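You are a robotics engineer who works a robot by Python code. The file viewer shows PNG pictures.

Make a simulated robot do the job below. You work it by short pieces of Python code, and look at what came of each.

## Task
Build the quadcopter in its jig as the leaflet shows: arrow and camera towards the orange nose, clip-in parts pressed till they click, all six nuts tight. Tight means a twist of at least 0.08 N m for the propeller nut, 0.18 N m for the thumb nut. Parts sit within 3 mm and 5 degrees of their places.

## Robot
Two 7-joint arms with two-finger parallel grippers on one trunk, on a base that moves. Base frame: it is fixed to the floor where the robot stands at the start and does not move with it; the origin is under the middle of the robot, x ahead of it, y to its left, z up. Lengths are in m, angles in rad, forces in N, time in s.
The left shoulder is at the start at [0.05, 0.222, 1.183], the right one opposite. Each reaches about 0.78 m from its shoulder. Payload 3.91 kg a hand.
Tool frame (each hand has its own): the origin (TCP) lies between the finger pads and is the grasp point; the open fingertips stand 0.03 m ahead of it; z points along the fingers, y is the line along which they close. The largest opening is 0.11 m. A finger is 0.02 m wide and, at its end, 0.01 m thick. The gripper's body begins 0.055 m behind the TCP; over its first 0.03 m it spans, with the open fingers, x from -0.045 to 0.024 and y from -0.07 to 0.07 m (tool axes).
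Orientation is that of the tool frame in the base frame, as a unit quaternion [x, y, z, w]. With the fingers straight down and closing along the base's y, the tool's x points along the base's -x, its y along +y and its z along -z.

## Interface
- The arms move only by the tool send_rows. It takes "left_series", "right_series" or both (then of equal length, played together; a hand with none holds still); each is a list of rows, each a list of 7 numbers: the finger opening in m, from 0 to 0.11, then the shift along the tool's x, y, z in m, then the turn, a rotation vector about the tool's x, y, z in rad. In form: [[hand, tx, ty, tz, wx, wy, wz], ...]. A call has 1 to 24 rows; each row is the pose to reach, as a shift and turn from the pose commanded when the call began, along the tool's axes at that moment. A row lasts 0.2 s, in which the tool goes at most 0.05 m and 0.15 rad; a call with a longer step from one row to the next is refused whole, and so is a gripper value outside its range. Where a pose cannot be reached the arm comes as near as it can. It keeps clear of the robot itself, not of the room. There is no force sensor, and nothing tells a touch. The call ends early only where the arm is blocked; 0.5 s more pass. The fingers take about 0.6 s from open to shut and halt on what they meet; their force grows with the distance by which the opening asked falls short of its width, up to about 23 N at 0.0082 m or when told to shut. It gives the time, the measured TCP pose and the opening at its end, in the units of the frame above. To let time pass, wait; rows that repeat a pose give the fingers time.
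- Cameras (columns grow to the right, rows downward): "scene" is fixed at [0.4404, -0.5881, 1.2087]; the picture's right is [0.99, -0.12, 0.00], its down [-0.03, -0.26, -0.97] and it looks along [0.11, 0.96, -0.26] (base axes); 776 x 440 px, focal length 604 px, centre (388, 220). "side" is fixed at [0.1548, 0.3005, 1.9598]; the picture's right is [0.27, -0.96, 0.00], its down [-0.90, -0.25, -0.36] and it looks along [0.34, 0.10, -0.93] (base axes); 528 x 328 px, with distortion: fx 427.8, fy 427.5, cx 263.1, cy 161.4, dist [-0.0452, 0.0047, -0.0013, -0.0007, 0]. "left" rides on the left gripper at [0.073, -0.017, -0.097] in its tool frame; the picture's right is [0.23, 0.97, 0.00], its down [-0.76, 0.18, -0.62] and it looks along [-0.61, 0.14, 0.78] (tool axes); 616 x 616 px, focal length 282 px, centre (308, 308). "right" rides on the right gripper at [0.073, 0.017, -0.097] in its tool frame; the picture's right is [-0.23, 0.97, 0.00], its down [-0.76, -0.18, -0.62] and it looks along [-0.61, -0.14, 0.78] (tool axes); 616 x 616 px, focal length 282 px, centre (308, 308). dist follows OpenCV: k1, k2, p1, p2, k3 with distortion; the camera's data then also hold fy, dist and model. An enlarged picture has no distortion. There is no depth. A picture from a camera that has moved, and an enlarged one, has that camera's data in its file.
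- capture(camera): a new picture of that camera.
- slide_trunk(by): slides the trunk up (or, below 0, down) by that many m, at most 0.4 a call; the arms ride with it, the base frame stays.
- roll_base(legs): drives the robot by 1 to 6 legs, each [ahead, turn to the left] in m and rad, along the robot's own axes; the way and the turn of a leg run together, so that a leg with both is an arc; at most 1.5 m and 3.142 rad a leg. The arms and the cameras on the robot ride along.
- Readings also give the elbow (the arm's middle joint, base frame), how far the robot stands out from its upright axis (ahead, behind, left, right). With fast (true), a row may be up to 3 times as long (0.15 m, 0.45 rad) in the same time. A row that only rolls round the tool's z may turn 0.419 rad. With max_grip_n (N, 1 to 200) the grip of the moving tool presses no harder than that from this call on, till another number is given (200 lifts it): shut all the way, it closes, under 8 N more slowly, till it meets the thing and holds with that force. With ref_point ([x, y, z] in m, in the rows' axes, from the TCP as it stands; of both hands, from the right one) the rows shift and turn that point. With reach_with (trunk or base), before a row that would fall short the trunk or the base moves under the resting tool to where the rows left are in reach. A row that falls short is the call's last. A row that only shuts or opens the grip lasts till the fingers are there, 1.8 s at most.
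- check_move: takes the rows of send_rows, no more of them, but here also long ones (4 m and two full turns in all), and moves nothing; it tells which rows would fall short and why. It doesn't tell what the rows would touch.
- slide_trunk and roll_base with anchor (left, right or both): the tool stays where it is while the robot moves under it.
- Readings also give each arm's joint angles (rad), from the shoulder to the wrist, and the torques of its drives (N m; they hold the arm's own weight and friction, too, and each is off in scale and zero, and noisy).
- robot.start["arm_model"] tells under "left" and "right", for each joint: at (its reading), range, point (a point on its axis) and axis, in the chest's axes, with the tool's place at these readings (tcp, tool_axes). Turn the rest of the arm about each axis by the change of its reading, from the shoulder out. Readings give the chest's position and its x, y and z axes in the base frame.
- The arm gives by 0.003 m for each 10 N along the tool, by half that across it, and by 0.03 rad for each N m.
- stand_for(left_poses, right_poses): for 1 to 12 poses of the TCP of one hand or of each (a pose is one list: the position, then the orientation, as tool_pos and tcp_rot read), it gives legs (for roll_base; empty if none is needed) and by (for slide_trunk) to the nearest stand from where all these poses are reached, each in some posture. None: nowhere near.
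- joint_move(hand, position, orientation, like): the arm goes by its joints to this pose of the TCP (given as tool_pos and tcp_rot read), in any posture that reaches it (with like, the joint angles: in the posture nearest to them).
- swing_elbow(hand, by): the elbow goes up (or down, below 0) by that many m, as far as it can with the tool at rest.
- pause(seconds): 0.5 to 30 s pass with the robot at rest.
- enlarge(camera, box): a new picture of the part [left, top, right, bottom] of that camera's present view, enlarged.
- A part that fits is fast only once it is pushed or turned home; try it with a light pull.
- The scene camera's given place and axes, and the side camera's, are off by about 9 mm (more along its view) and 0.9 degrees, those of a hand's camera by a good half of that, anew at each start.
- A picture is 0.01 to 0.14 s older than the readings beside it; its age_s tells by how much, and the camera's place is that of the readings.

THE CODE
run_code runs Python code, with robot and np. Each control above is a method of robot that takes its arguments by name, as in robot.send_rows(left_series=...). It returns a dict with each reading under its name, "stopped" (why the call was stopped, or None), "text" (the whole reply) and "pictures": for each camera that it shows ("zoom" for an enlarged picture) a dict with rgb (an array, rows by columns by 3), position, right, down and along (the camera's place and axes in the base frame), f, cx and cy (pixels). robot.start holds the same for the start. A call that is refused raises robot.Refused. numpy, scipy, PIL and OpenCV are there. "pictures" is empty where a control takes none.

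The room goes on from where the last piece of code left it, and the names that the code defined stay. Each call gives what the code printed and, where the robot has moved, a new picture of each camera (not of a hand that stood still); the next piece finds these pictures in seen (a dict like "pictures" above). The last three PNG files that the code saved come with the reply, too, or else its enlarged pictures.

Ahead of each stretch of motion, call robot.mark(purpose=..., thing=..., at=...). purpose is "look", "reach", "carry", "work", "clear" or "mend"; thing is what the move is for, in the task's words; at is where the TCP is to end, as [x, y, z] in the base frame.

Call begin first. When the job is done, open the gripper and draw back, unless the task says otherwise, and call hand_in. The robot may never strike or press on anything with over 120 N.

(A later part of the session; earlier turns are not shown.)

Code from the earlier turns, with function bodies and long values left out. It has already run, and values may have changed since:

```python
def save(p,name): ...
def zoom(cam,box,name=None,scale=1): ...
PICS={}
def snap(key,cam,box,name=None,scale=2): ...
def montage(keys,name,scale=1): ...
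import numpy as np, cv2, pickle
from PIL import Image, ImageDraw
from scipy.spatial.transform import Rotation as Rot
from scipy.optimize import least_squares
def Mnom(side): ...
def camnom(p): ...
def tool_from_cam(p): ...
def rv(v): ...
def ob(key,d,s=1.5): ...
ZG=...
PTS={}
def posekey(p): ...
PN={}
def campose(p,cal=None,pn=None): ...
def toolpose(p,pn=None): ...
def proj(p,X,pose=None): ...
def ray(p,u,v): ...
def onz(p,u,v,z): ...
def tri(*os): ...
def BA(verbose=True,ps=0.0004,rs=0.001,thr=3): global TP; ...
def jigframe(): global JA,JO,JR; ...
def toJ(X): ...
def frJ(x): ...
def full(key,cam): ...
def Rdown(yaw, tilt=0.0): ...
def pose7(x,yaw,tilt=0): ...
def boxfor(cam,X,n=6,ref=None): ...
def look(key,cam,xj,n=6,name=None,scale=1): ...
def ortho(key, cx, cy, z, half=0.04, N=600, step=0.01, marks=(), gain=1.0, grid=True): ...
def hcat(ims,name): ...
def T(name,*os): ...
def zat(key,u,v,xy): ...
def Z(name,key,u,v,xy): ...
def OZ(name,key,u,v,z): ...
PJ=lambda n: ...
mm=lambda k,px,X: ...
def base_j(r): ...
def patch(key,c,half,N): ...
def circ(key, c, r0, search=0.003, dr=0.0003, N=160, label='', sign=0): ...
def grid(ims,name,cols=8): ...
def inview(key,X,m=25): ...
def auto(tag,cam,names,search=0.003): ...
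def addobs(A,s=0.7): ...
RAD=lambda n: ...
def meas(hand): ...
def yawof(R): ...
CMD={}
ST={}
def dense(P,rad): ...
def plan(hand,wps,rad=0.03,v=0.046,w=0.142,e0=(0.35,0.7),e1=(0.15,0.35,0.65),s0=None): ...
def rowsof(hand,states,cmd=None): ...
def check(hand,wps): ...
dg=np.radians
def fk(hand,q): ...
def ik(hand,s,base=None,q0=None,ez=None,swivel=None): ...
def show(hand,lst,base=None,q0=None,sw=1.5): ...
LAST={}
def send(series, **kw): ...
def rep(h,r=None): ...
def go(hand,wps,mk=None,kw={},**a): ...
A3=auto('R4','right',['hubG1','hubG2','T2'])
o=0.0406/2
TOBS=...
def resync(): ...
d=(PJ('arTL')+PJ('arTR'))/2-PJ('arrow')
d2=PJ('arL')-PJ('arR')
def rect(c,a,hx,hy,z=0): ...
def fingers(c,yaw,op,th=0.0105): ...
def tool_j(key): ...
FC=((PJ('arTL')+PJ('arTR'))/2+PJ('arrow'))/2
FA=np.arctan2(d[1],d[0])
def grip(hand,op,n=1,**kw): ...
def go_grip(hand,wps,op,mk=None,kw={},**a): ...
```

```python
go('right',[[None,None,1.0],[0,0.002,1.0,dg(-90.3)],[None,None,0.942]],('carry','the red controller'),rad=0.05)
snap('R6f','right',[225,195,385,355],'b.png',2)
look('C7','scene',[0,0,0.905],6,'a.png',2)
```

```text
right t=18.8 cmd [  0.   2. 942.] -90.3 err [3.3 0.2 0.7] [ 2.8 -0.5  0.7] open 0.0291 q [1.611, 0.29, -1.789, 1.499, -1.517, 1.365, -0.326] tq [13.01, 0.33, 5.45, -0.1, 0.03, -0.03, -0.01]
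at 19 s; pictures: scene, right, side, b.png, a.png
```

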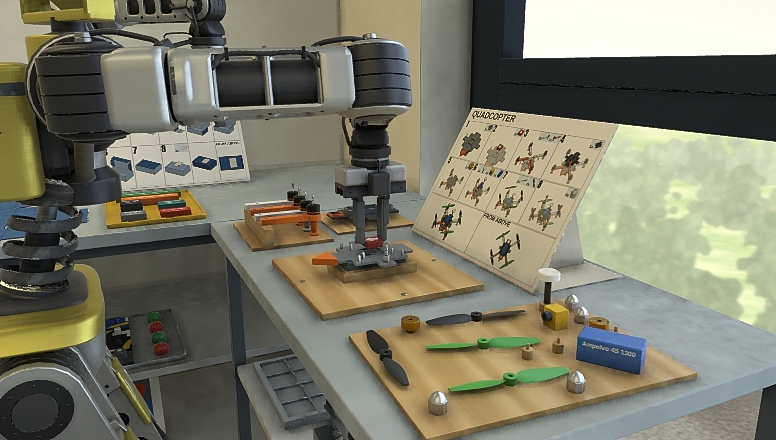

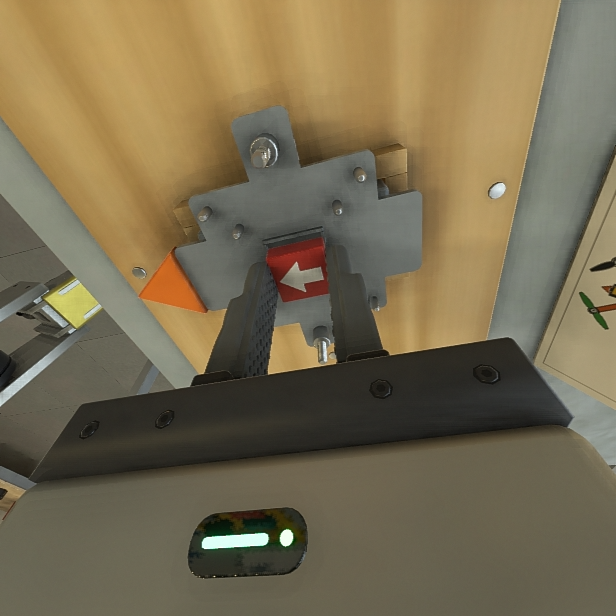

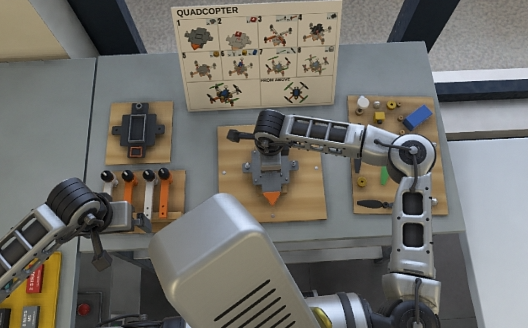

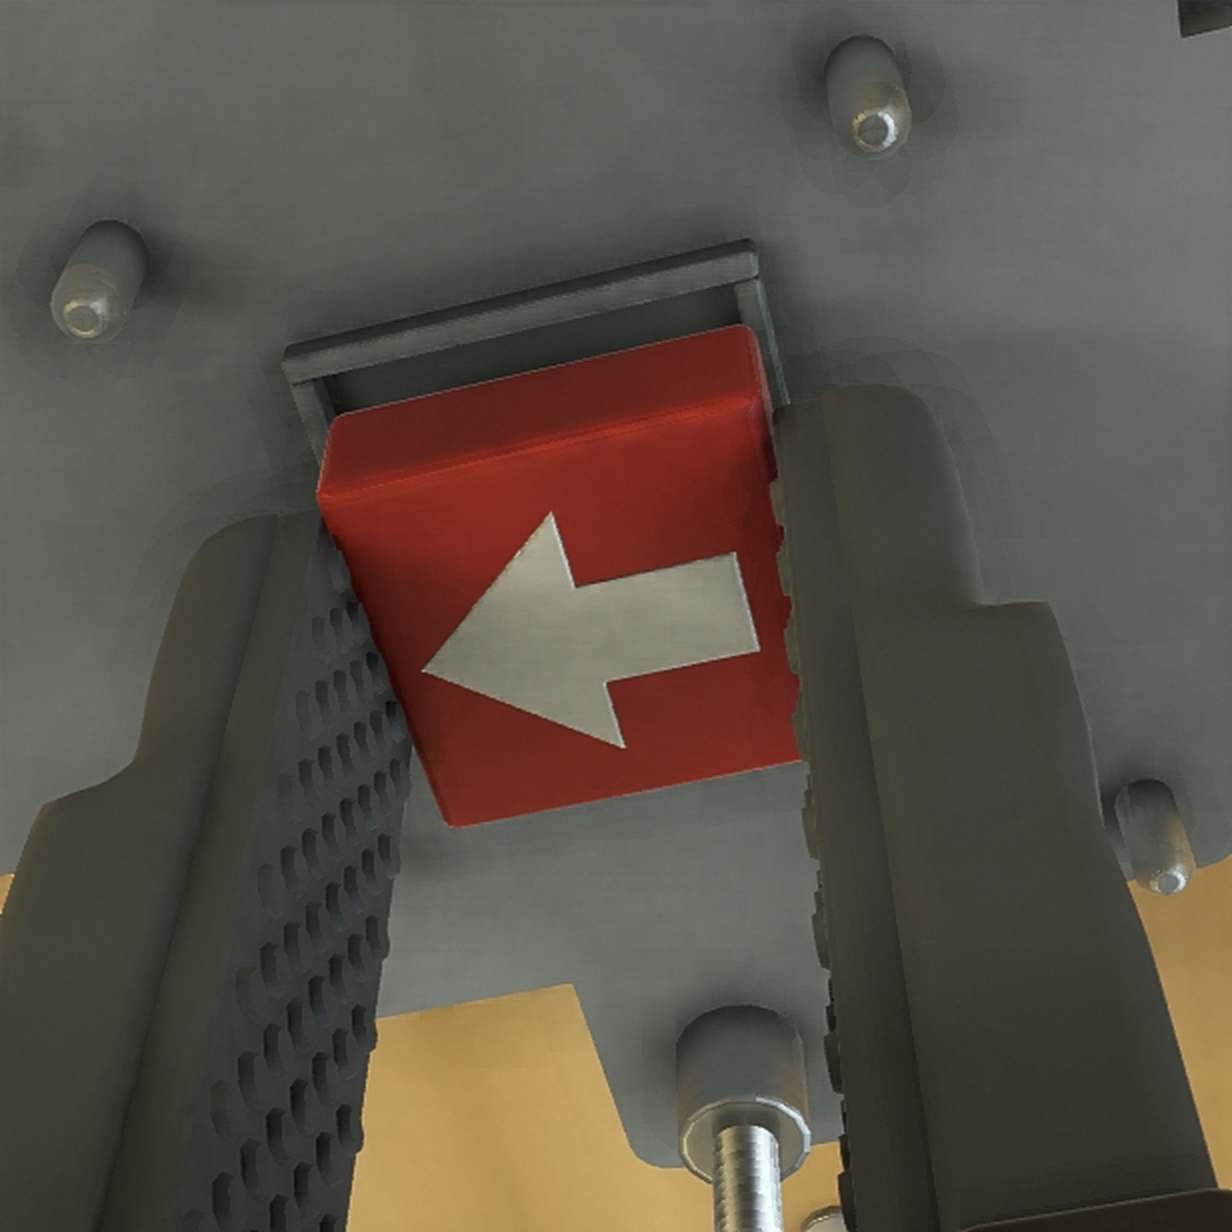

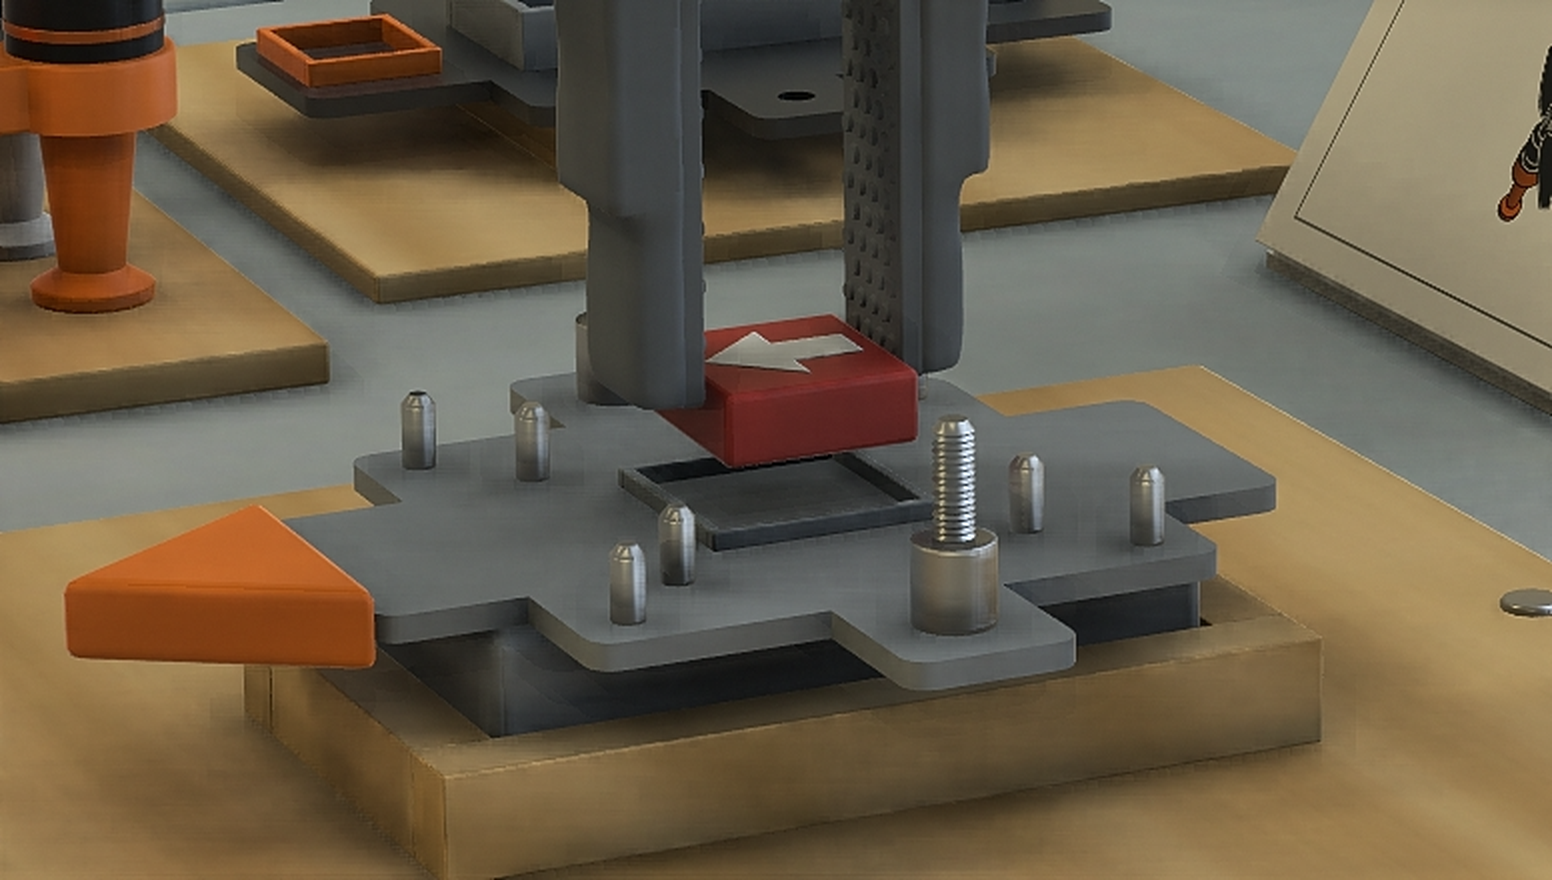

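```python
RAD=lambda n:0.0028 if n[:2]=='hA' else 0.0028 if n[:3]=='hub' else 0.0032 if n[0]=='T' else 0.0035 if n[:2]=='tp' else 0.0051 if n=='tsock' else 0.00445 if n[:2]=='sc' else 0.0018 if n[:2]=='st' else 0.0012
ob('R6f',dict(pFLi=(82,319),pRLi=(873,131),pRRo=(1167,882)),2)
ob('C7',dict(scF=(1530,600),stR=(954,419),pFLo=(417,394),pFLi=(531,404),pFRi=(677,508),pFRo=(627,545),pRRi=(1025,456),pRRo=(1146,468),tpR=(796,96)))
A4=auto('R6','right',['scN','scF']); addobs(A4,1)
BA(False,ps=0.0008,rs=0.001)
A5=auto('R6b','right',['stL','pFLo','pRLo','pFLi','pRLi'],0.0012)
grid([a[4] for a in A4+A5],'a.png')
for a in A5: print(a[1],round(a[3]*1000,2),(a[5][:2]*1000).round(2))
P=[T(n,('R6f',*a),('C7',*b)) for n,a,b in [('tip',(422,669),(707,362)),('L',(552,512),(754,331)),('R',(625,748),(810,372)),('TL',(736,551),(845,334)),('TR',(759,651),(864,349))]]
print(tool_j('R6f'))
```

```text
stL 2.09 [ 1.24 -0.28]
pFLo 1.12 [ 0.02 -0.27]
pRLo 1.24 [ 0.28 -0.05]
pFLi 1.24 [-0.03  0.01]
pRLi 1.21 [0.49 0.08]
tip [ -9.7   1.3 917.4] [0.09, 0.09]
L [  2.2  11.3 917.9] [0.07, 0.07]
R [  2.1  -8.7 917. ] [0.09, 0.09]
TL [ 13.5   5.2 917.5] [0.25, 0.25]
TR [ 13.1  -2.8 917.4] [0.0, 0.0]
(array([0.00208481, 0.00279074, 0.94314852]), np.float64(-1.575213122004073), array([ 0.00363033, -0.000652  , -0.00000116]))
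at 19 s; pictures: a.png
```

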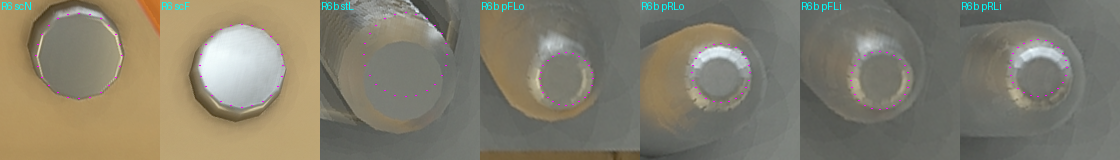

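```python
def rel(hand,d,dyaw=0,op=None):
    s=ST[hand].copy(); s[:3]+=np.array(d)/1000; s[3]+=dg(dyaw)
    if op is not None: s[4]=op
    return list(s)
go('right',[rel('right',[-2.3,-1.3,-7.8],0.25)],('carry','the red controller'),v=0.006)
snap('R7f','right',[225,195,385,355],'b.png',2)
look('C8','scene',[0,0,0.905],6)
def crop(key,xj,w,h=None,sc=4,marks=()):
    p=PICS[key]; uv=proj(p,frJ(xj))/p['scale']; h=h or w; x0,y0=int(uv[0]-w/2),int(uv[1]-h/2)
    im=Image.fromarray(np.asarray(p['rgb']).astype(np.uint8)).crop((x0,y0,x0+w,y0+h)).resize((w*sc,h*sc),Image.LANCZOS)
    q=dict(p); q['cx']=p['cx']-x0; q['cy']=p['cy']-y0; q['scale']=sc; q['rgb']=np.asarray(Image.fromarray(np.asarray(p['rgb']).astype(np.uint8)).crop((x0,y0,x0+w,y0+h))); PICS[key+'c']=q
    d=ImageDraw.Draw(im)
    for m in marks: d.line([tuple(x-.5) for x in proj(q,frJ(m))],fill=(0,255,255))
    return im
crop('C8',[0,0,0.902],260,140,5).save('a.png')
```

```text
right t=19.9 cmd [ -2.3   0.7 934.2] -90.0 err [ 2.3  0.3 -0.1] [ 3.9 -2.1 -0.9] open 0.0291 q [1.599, 0.297, -1.798, 1.517, -1.532, 1.349, -0.316] tq [11.4, -0.7, 5.36, 0.19, 0.43, 0.01, 0.06]
at 20 s; pictures: scene, right, side, b.png, a.png
```

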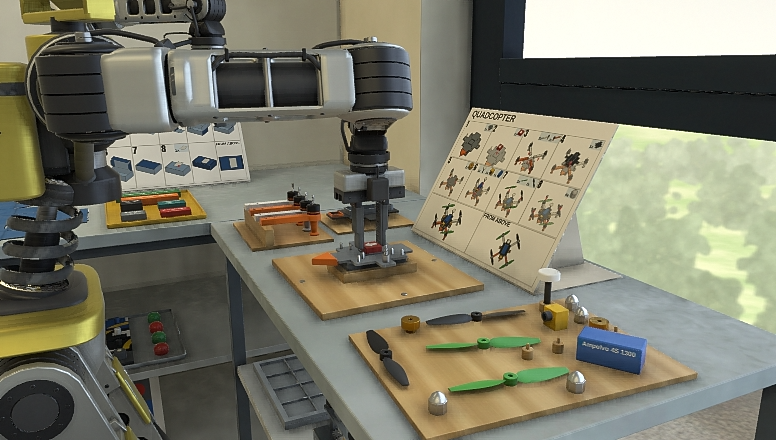

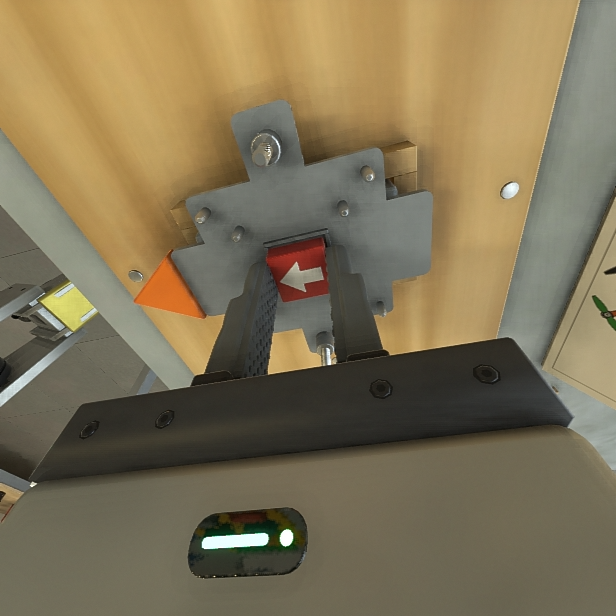

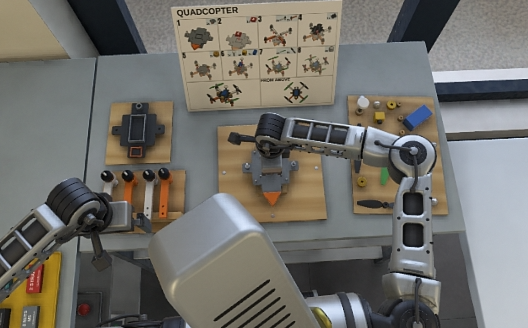

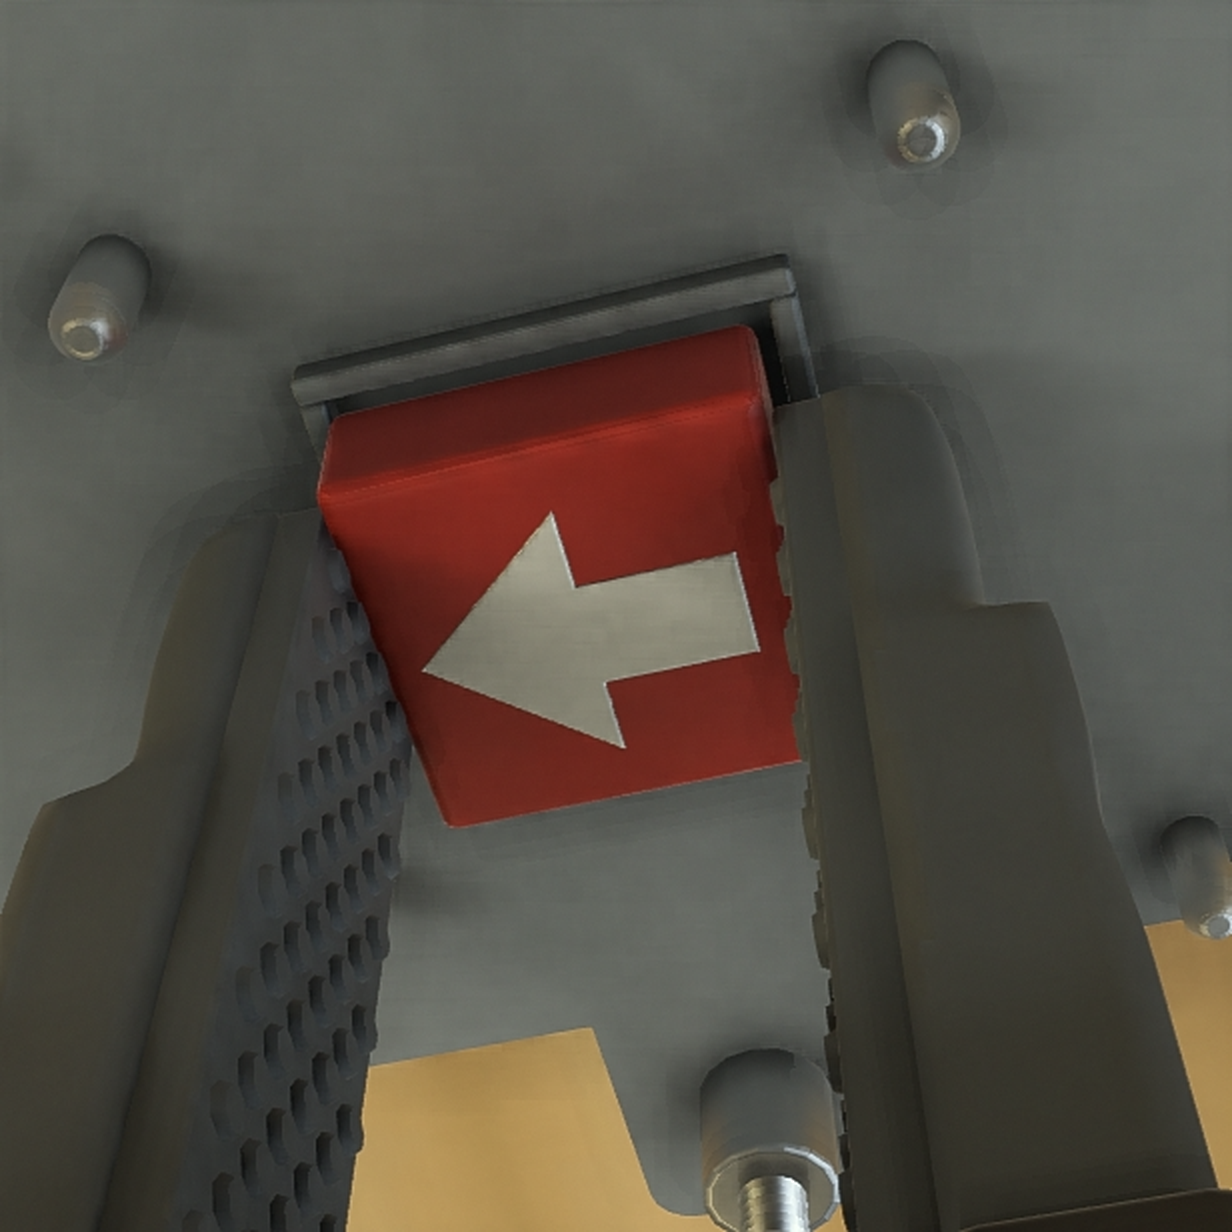

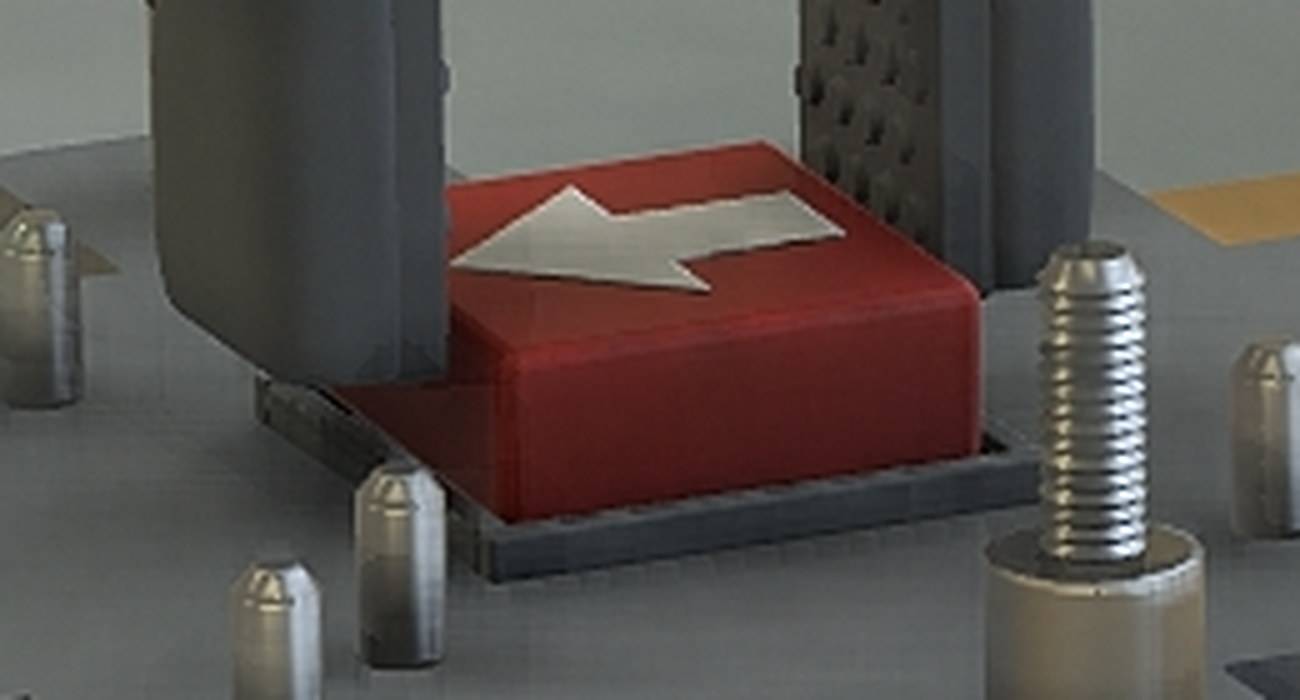

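```python
def pnp(obs,ps=0.0015,rs=0.001):
    # obs: (key,X world,u,v,sigma); all of one hand pose
    pk=posekey(PICS[obs[0][0]])
    def res(x): return np.concatenate([(proj(PICS[k],X,campose(PICS[k],None,{pk:x}))-[u,v])/s for k,X,u,v,s in obs]+[x/np.r_[[ps]*3,[rs]*3]])
    o=least_squares(res,np.zeros(6),x_scale=1e-3,loss='soft_l1',f_scale=2); PN[pk]=o.x
    e=res(o.x)[:-6].reshape(-1,2); print('pnp',(o.x*1000).round(2),'res',np.abs(e).max(1).round(1))
def loc(tag,hand,names,man={},search=0.003,pic=None):
    A=auto(tag,hand,names,search) if names else []
    obs=[(a[0],PTS[a[1]],a[2][0],a[2][1],1.0) for a in A]+[(k,PTS[n],u,v,2.0) for k,d in man.items() for n,(u,v) in d.items()]
    pnp(obs)
    if pic and A: grid([a[4] for a in A],pic)
    t,y,w=tool_j(obs[0][0]); dy=(y-ST[hand][3]+np.pi)%(2*np.pi)-np.pi
    print('tool',(t*1000).round(2),'minus cmd',((t-ST[hand][:3])*1000).round(2),'dyaw',round(np.degrees(dy),2),'tilt',(w[:2]*1000).round(1))
    return A
A=loc('R7','right',['scN','scF'],{'R7f':dict(pFLi=(82,340),pRLi=(921,140),pRRo=(1217,925))})
P=[T(n,('R7f',*a),('C8c',*b)) for n,a,b in [('tip',(422,669),(450,263)),('L',(552,512),(573,185)),('R',(625,748),(712,291)),('TL',(736,551),(788,191)),('TR',(759,651),(847,235))]]
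OZ('rim in FL','R7f',322,399,0.8983);OZ('rim in RL','R7f',771,301,0.8983)
```

```text
pnp [-0.23  0.04  0.24 -0.5   2.29  0.07] res [0.7 0.8 0.3 0.4 1.5]
tool [ -0.5    0.93 934.85] minus cmd [1.8  0.23 0.65] dyaw -0.25 tilt [ 3.6 -0.4]
tip [-12.5  -0.5 909.1] [0.1, 0.1]
L [ -0.5   9.4 909.4] [0.12, 0.12]
R [ -0.6 -10.7 908.6] [0.16, 0.16]
TL [ 10.5   3.6 909.2] [0.16, 0.16]
TR [ 10.4  -4.8 908.8] [0.1, 0.1]
rim in FL [-15.4  15.6 898.3]
rim in RL [ 16.   15.3 898.3]
at 20 s; pictures: 145_zoom.png, 146_zoom.png
```

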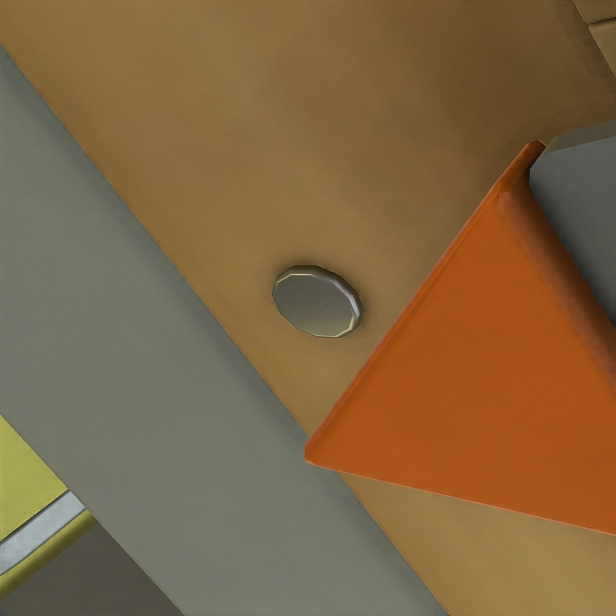

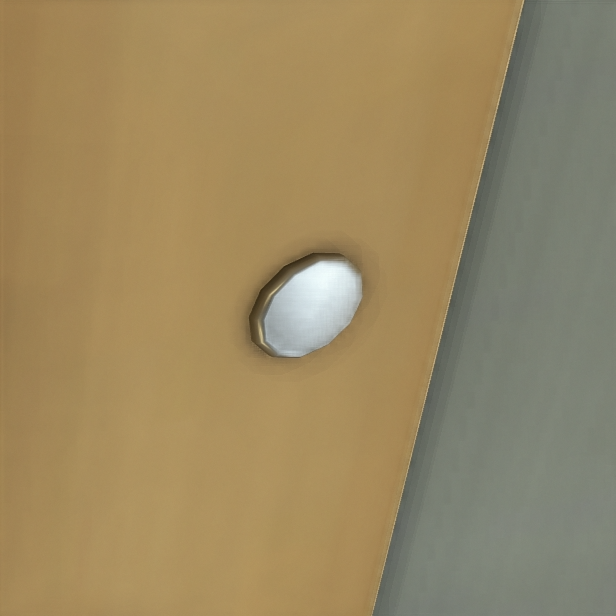

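```python
def blank(): Image.new('RGB',(8,8)).save('a.png')
go('right',[rel('right',[0.7,0.4,-0.5],0.2),rel('right',[0.7,0.4,-7.5],0.2)],('work','the red controller'),v=0.002,rad=0)
snap('R8f','right',[225,195,385,355],'b.png',1)
look('C9','scene',[0,0,0.905],6)
crop('C9',[0,0,0.902],260,140,5).save('a.png')
```

```text
right t=21.4 cmd [ -1.6   1.1 926.7] -89.8 err [ 1.7 -0.2  5.1] [-2.1 -4.   2.8] open 0.0291 q [1.593, 0.29, -1.801, 1.508, -1.539, 1.349, -0.326] tq [7.31, 0.2, 2.59, 0.77, 0.58, -0.01, -0.05]
at 21 s; pictures: scene, side, b.png, a.png
```

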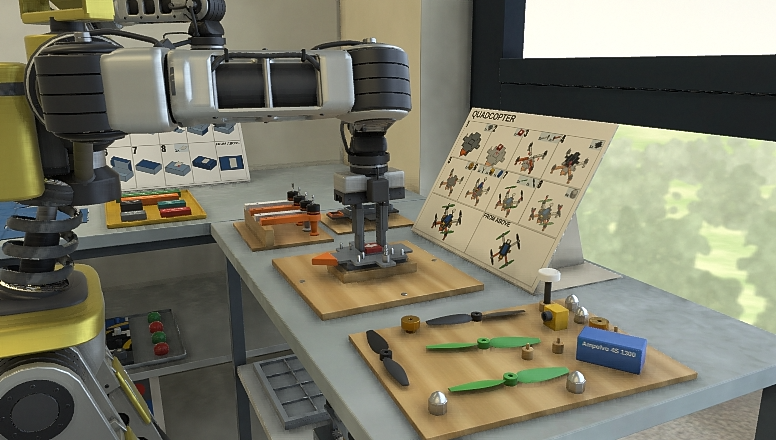

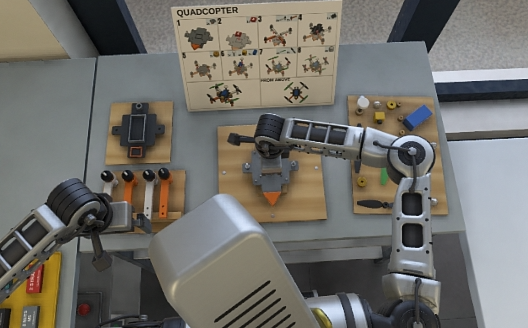

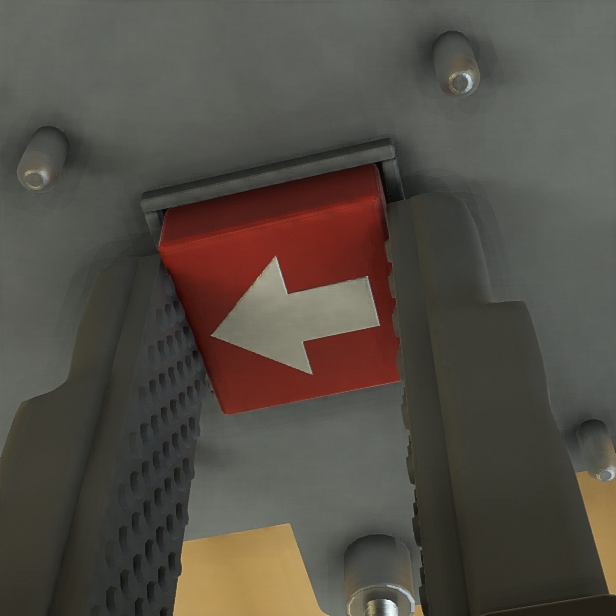

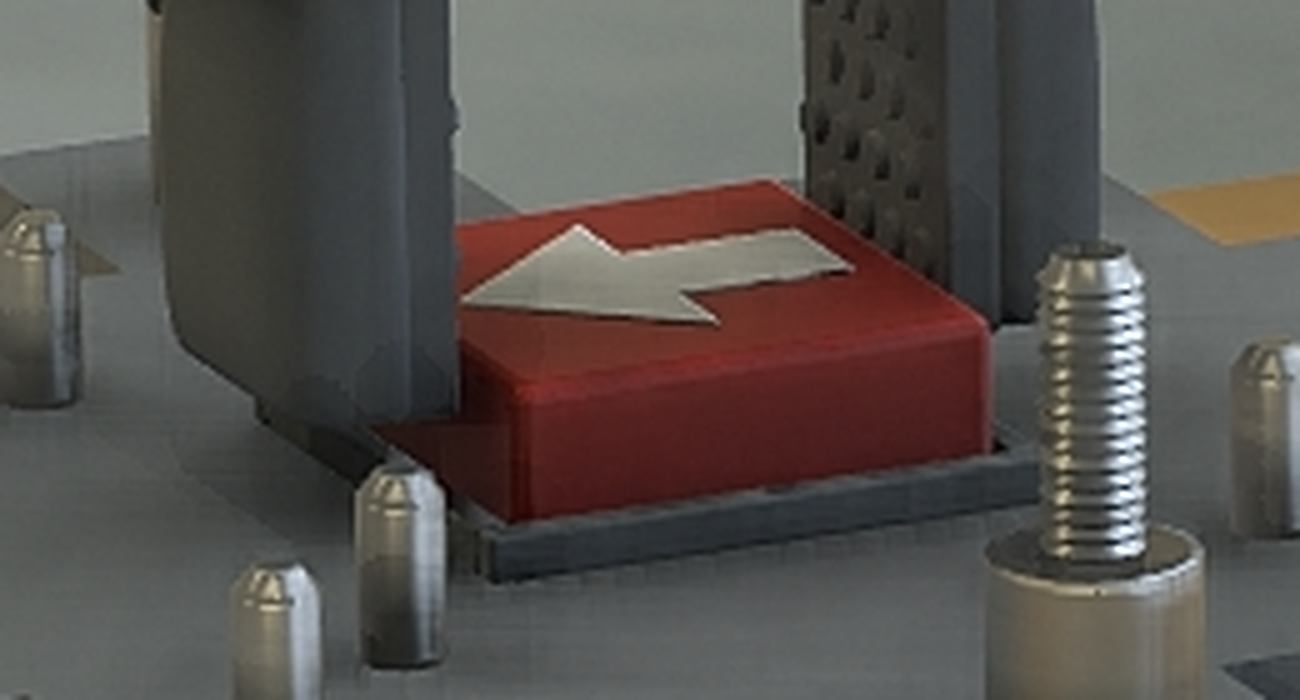

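```python
A=loc('R8','right',['scN','scF'],{'R8f':dict(pFLi=(34.5,180),pRLi=(461,82.5),pRRo=(606,475))})
P=[T(n,('R8f',*a),('C9c',*b)) for n,a,b in [('tip',(210.5,334.5),(460,301)),('L',(276,256),(581,224)),('R',(312.5,374.5),(721,326)),('TL',(368,275.5),(796,229)),('TR',(379.5,325.5),(857,269))]]
Z('pin base (front edge)','C9c',400,668,PJ('pFRi')[:2]+0.0024*np.array([-0.43,-0.9]))
Z('pin base (front edge)','C9c',45,408,PJ('pFLi')[:2]+0.0024*np.array([-0.43,-0.9]))
Z('rim base','C9c',492,583,[-0.0173,-0.0177]);Z('rim top','C9c',492,541,[-0.0173,-0.0177])
Z('fc top on tray','C5',790,657,[0.1118,-0.373]);Z('fc bottom on tray','C5',786,756,[0.1118,-0.373])
blank()
```

```text
pnp [-0.67  0.07 -0.17 -0.04  0.34 -0.28] res [0.2 0.2 0.3 0.3 0.5]
tool [ -0.08   1.41 932.46] minus cmd [1.52 0.31 5.76] dyaw 0.09 tilt [-2.8 -4.2]
tip [-11.9  -0.3 906.7] [0.0, 0.0]
L [  0.    9.7 906.9] [0.04, 0.04]
R [  0.  -10.4 906.3] [0.14, 0.14]
TL [ 11.1   3.9 906.7] [0.09, 0.09]
TR [ 11.1  -4.4 906.6] [0.0, 0.0]
pin base (front edge) [-28.  -28.9 895.4]
pin base (front edge) [-27.6  24.6 895.5]
rim base [-17.5 -17.6 895.6]
rim top [-17.5 -17.6 898.1]
fc top on tray [ 112.1 -373.3  869.5]
fc bottom on tray [ 112.4 -373.5  858.1]
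at 21 s; pictures: a.png
```

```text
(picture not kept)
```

```python
go('right',[rel('right',[0,0,-3.5])],('work','the red controller'),v=0.002,rad=0)
snap('R9f','right',[225,195,385,355],'b.png',1)
look('C10','scene',[0,0,0.905],6)
crop('C10',[0,0,0.902],260,140,5).save('a.png')
```

```text
right t=22.7 cmd [ -1.6   1.1 923.2] -89.8 err [ 1.6 -0.   8.3] [ 1.9 -6.   2.8] open 0.0291 q [1.604, 0.286, -1.819, 1.504, -1.529, 1.333, -0.326] tq [4.95, -1.67, 0.51, 1.25, 0.71, -0.63, 0.04]
at 23 s; pictures: scene, side, b.png, a.png
```

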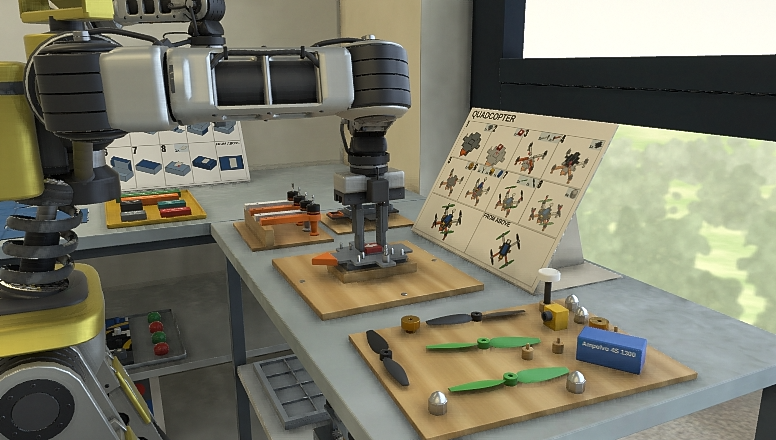

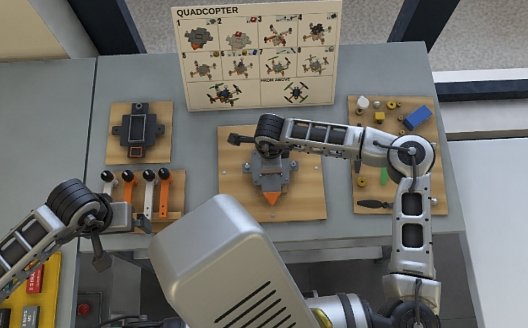

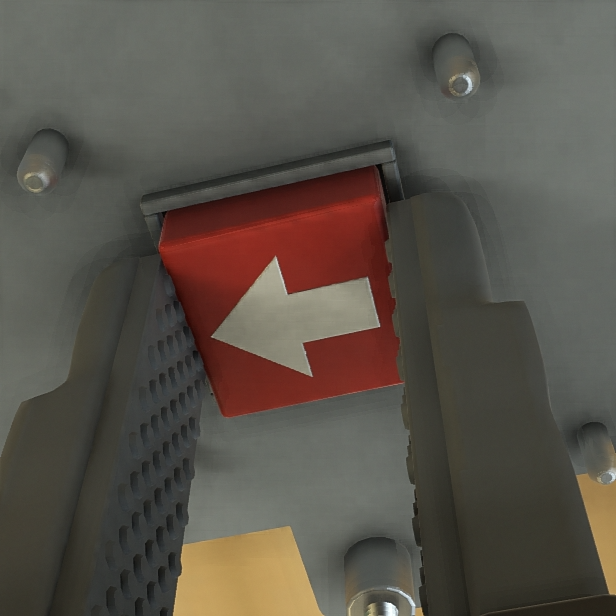

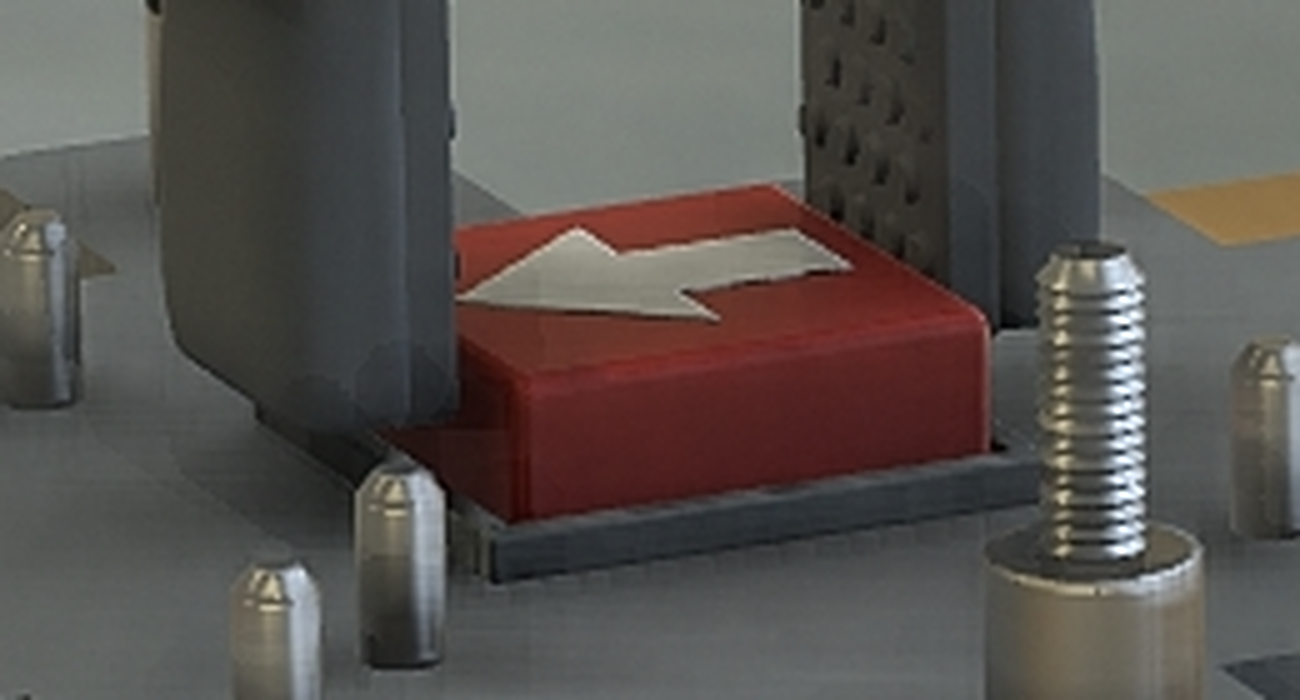

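```python
go('right',[rel('right',[0,0,10.3])],('work','the red controller'),v=0.005,rad=0)
look('C11','scene',[0,0,0.905],6)
crop('C11',[0,0,0.902],260,140,5).save('a.png')
```

```text
right t=23.9 cmd [ -1.6   1.1 933.5] -89.8 err [ 1.7 -0.7 -1.9] [ 2.3 -3.3  5.6] open 0.0291 q [1.606, 0.291, -1.819, 1.511, -1.525, 1.333, -0.326] tq [12.03, 1.46, 5.13, 0.51, 0.23, 0.37, -0.07]
at 24 s; pictures: scene, side, a.png
```

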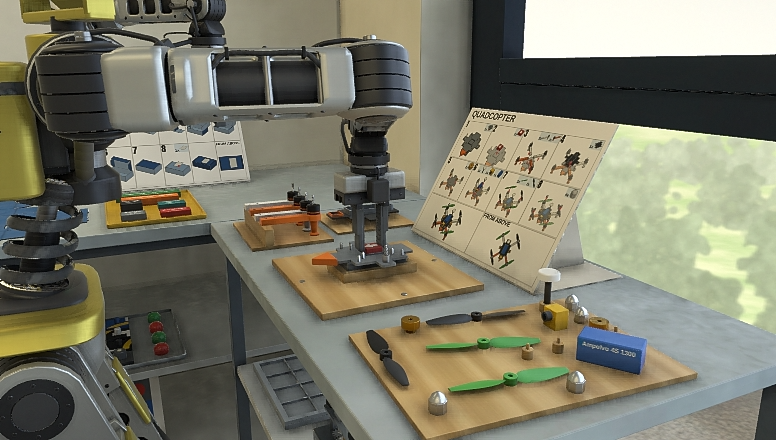

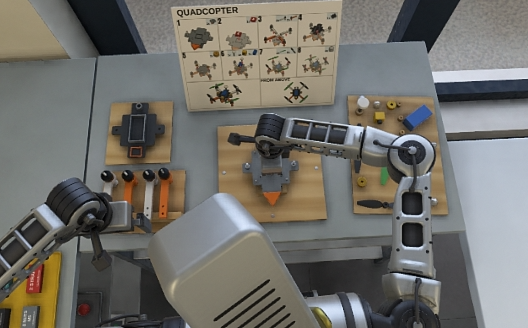

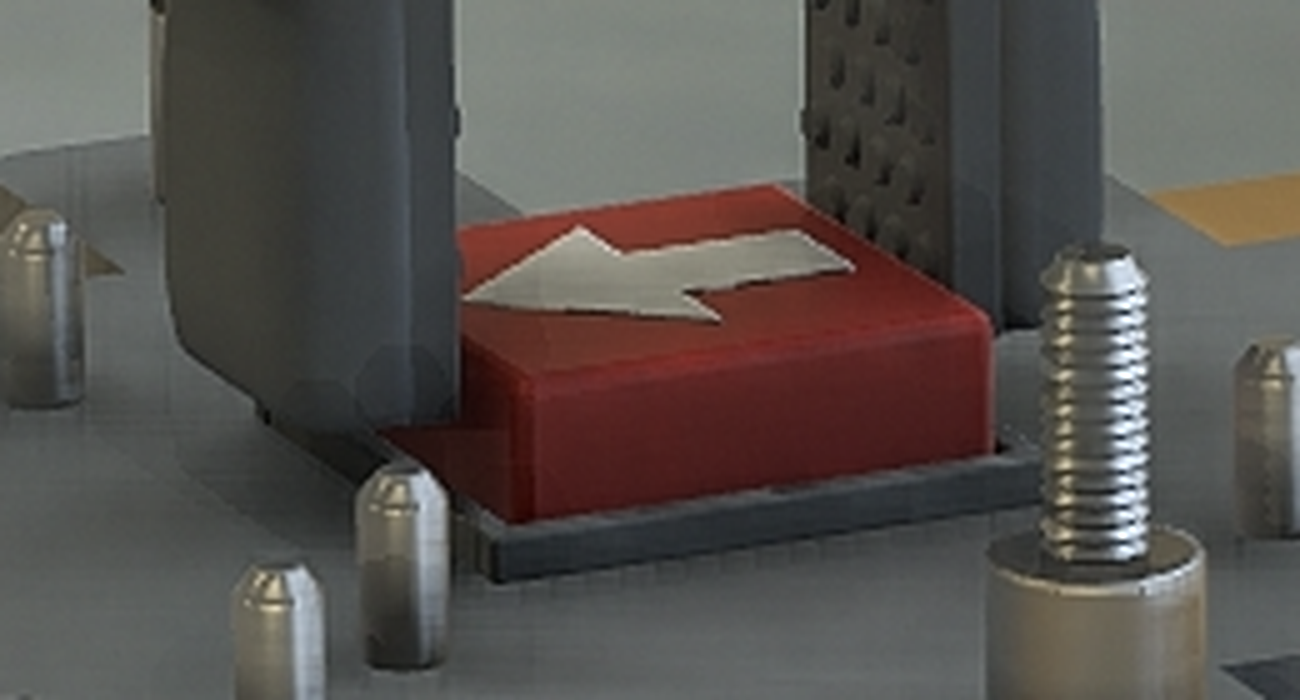

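```python
go('right',[rel('right',[0,0,2.0])],('work','the red controller'),v=0.005,rad=0)
look('C12','scene',[0,0,0.905],6)
crop('C12',[0,0,0.902],260,140,5).save('a.png')
r=robot.capture(camera='right'); print(r['text'])
```

```text
right t=24.4 cmd [ -1.6   1.1 935.5] -89.8 err [ 1.9 -0.6 -3.7] [ 4.  -2.1  0. ] open 0.0291 q [1.606, 0.291, -1.817, 1.51, -1.524, 1.335, -0.326] tq [14.11, 0.05, 6.81, 0.58, 0.54, 0.37, 0.02]
taken
at 25 s; pictures: scene, side, a.png
```

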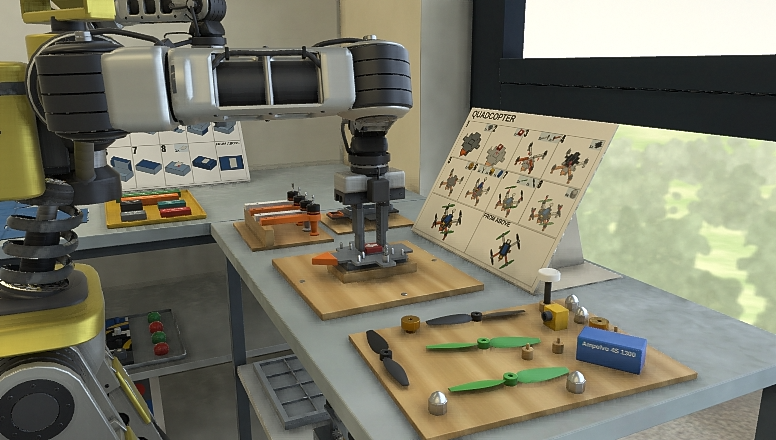

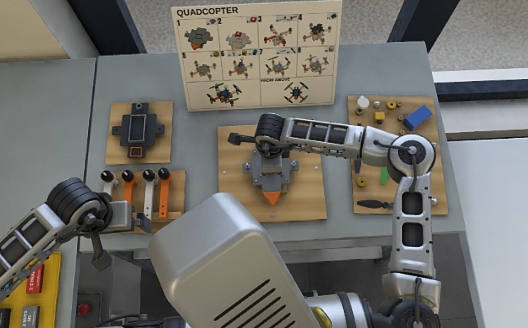

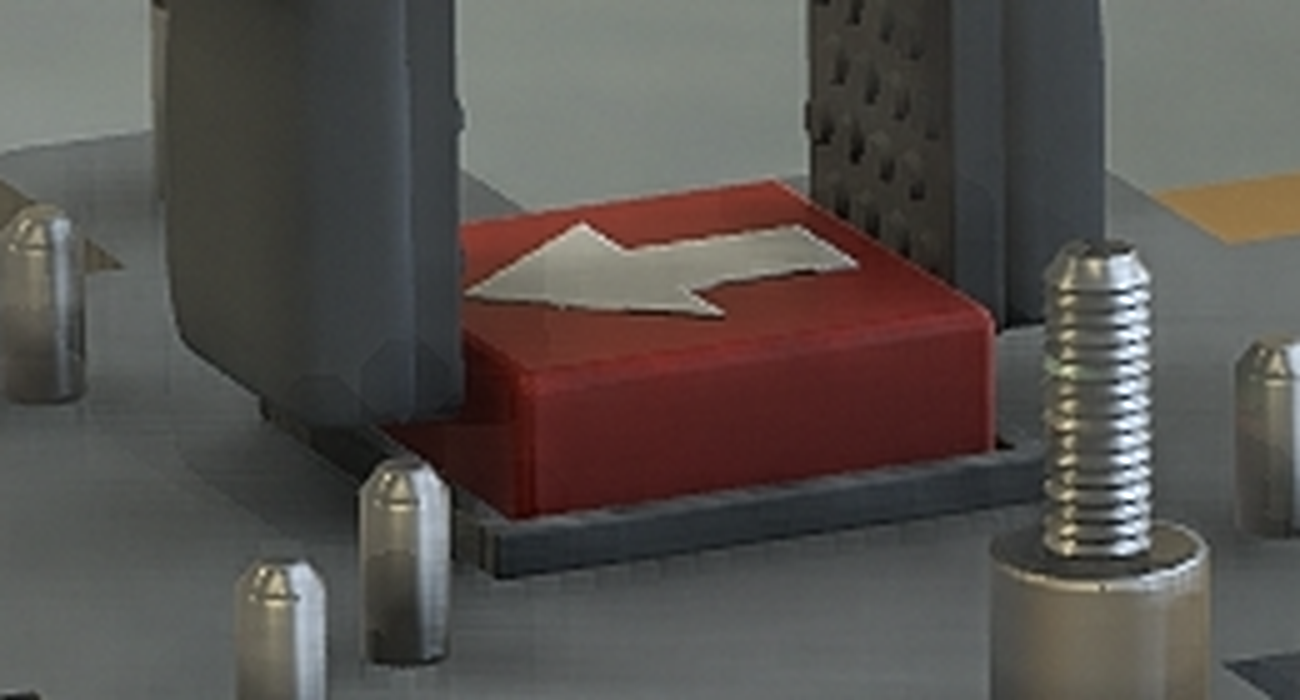

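```python
go('right',[rel('right',[0,0,-3.5])],('clear','the red controller'),v=0.005,rad=0)
grip('right',0.042)
go('right',[[None,None,1.02],[0.06,-0.33,1.02]],('clear','the red controller'),rad=0.06)
def armpose(i):
    a,b,s=PJ('hA%da'%i),PJ('hA%db'%i),PJ('shA%d'%i); d=s[:2]-a[:2]; ang=np.arctan2(d[1],d[0]); u=np.array([np.cos(ang),np.sin(ang)])
    o=(a[:2]-0.038*u+b[:2]-0.056*u+s[:2]-0.140*u)/3; return o,ang,u,a[2]
for i in range(4): o,ang,u,z=armpose(i); print(i,((o+0.08*u)*1000).round(1),np.degrees(ang).round(2),z,np.linalg.norm(PJ('shA%d'%i)[:2]-PJ('hA%da'%i)[:2]))
o,ang,u,z=armpose(0); g=o+0.08*u
tgt=[g[0],g[1],1.04,ang]
q,e=ik('left',tgt,q0=[1.28,0.97,-1.43,1.88,-1.76,1.52,-2.28],swivel=1.7); print(q,e)
robot.mark(purpose='reach',thing='the first orange arm',at=[round(float(v),4) for v in frJ(tgt[:3])])
r=robot.joint_move(hand='left',position=[float(v) for v in frJ(tgt[:3])],orientation=[float(v) for v in Rot.from_matrix(Rdown(ang)).as_quat()],like=[float(v) for v in q]); LAST['r']=r
CMD['left']=(Rdown(ang),frJ(tgt[:3])); ST['left']=np.r_[tgt,0.11]; rep('left',r); print(r['text'])
```

```text
right t=25.2 cmd [ -1.6   1.1 932. ] -89.8 err [ 1.8 -0.6 -0.4] [ 0.7 -4.4  2.8] open 0.0291 q [1.604, 0.291, -1.817, 1.511, -1.527, 1.333, -0.326] tq [12.18, 0.72, 4.86, -0.17, 0.45, 0.39, -0.1]
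right t=25.8 cmd [ -1.6   1.1 932. ] -89.8 err [ 1.1 -0.9 -1.1] [ 0.7 -4.4  2.8] open 0.0421 q [1.602, 0.293, -1.82, 1.515, -1.529, 1.332, -0.325] tq [12.7, -0.03, 6.08, -0.28, 0.13, 0.01, -0.03]
right t=28.7 cmd [  60. -330. 1020.] -89.8 err [ 0.7 -0.1  1.5] [ 0.7 -4.4  2.8] open 0.0421 q [1.738, 0.972, -1.74, 1.372, -1.471, 1.555, -1.147] tq [11.78, -0.81, 5.37, -0.7, -0.12, 0.04, -0.02]
0 [-71.4 276.2] -1.77 0.9033858738286957 0.10195943598410764
1 [-73.9 315.4] -1.83 0.9033801673057441 0.1020008411134689
2 [-72.3 369.5] -1.87 0.9033753880966289 0.1018228076035426
3 [-70.6 423.7] -1.73 0.9033678402501949 0.1022210294200892
[ 1.92374816  1.02167922 -1.8376842   1.98223584 -1.3895612   1.53251582 -2.2784521 ] 2.1967194879008305e-15
left t=32.8 cmd [ -71.4  276.2 1040. ] -1.8 err [-0.1 -0.  -0.3] [ 2.3  1.6 -2.8] open 0.1099 q [1.857, 1.028, -1.763, 1.99, -1.415, 1.562, -2.267] tq [10.25, -1.08, 5.6, -0.49, 0.12, 0.03, 0.0]
time_s: 32.8
left_tool_pos: [0.3692, 0.6359, 1.0397]
left_tcp_rot: [-0.149, 0.989, 0.001, -0.001]
left_opening: 0.1099
left_joint angles: [1.857, 1.028, -1.763, 1.99, -1.415, 1.562, -2.267]
left_joint torques: [10.25, -1.08, 5.6, -0.49, 0.12, 0.03, 0.0]
left_elbow: [0.1173, 0.7741, 1.2316]
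right_tool_pos: [0.6924, 0.1062, 1.0216]
right_tcp_rot: [0.578, 0.816, 0.002, 0.001]
right_opening: 0.0421
right_joint angles: [1.773, 0.969, -1.794, 1.37, -1.447, 1.534, -1.15]
right_joint torques: [11.61, -1.35, 5.91, -0.46, 0.01, 0.01, 0.01]
right_elbow: [0.4701, -0.0784, 1.2197]
trunk travel left (down, up): [-0.425, 0.057]
robot x, y, heading: [0.0842, 0.2598, 0.372]
stands out: [0.563, 0.293, 0.532, 0.519]
chest position: [0.0874, 0.264, 1.1856]
chest axes: [[0.9318, 0.363, 0.0], [-0.363, 0.9318, -0.0001], [0.0, 0.0001, 1.0]]
at 33 s; pictures: scene, right, left, side
```

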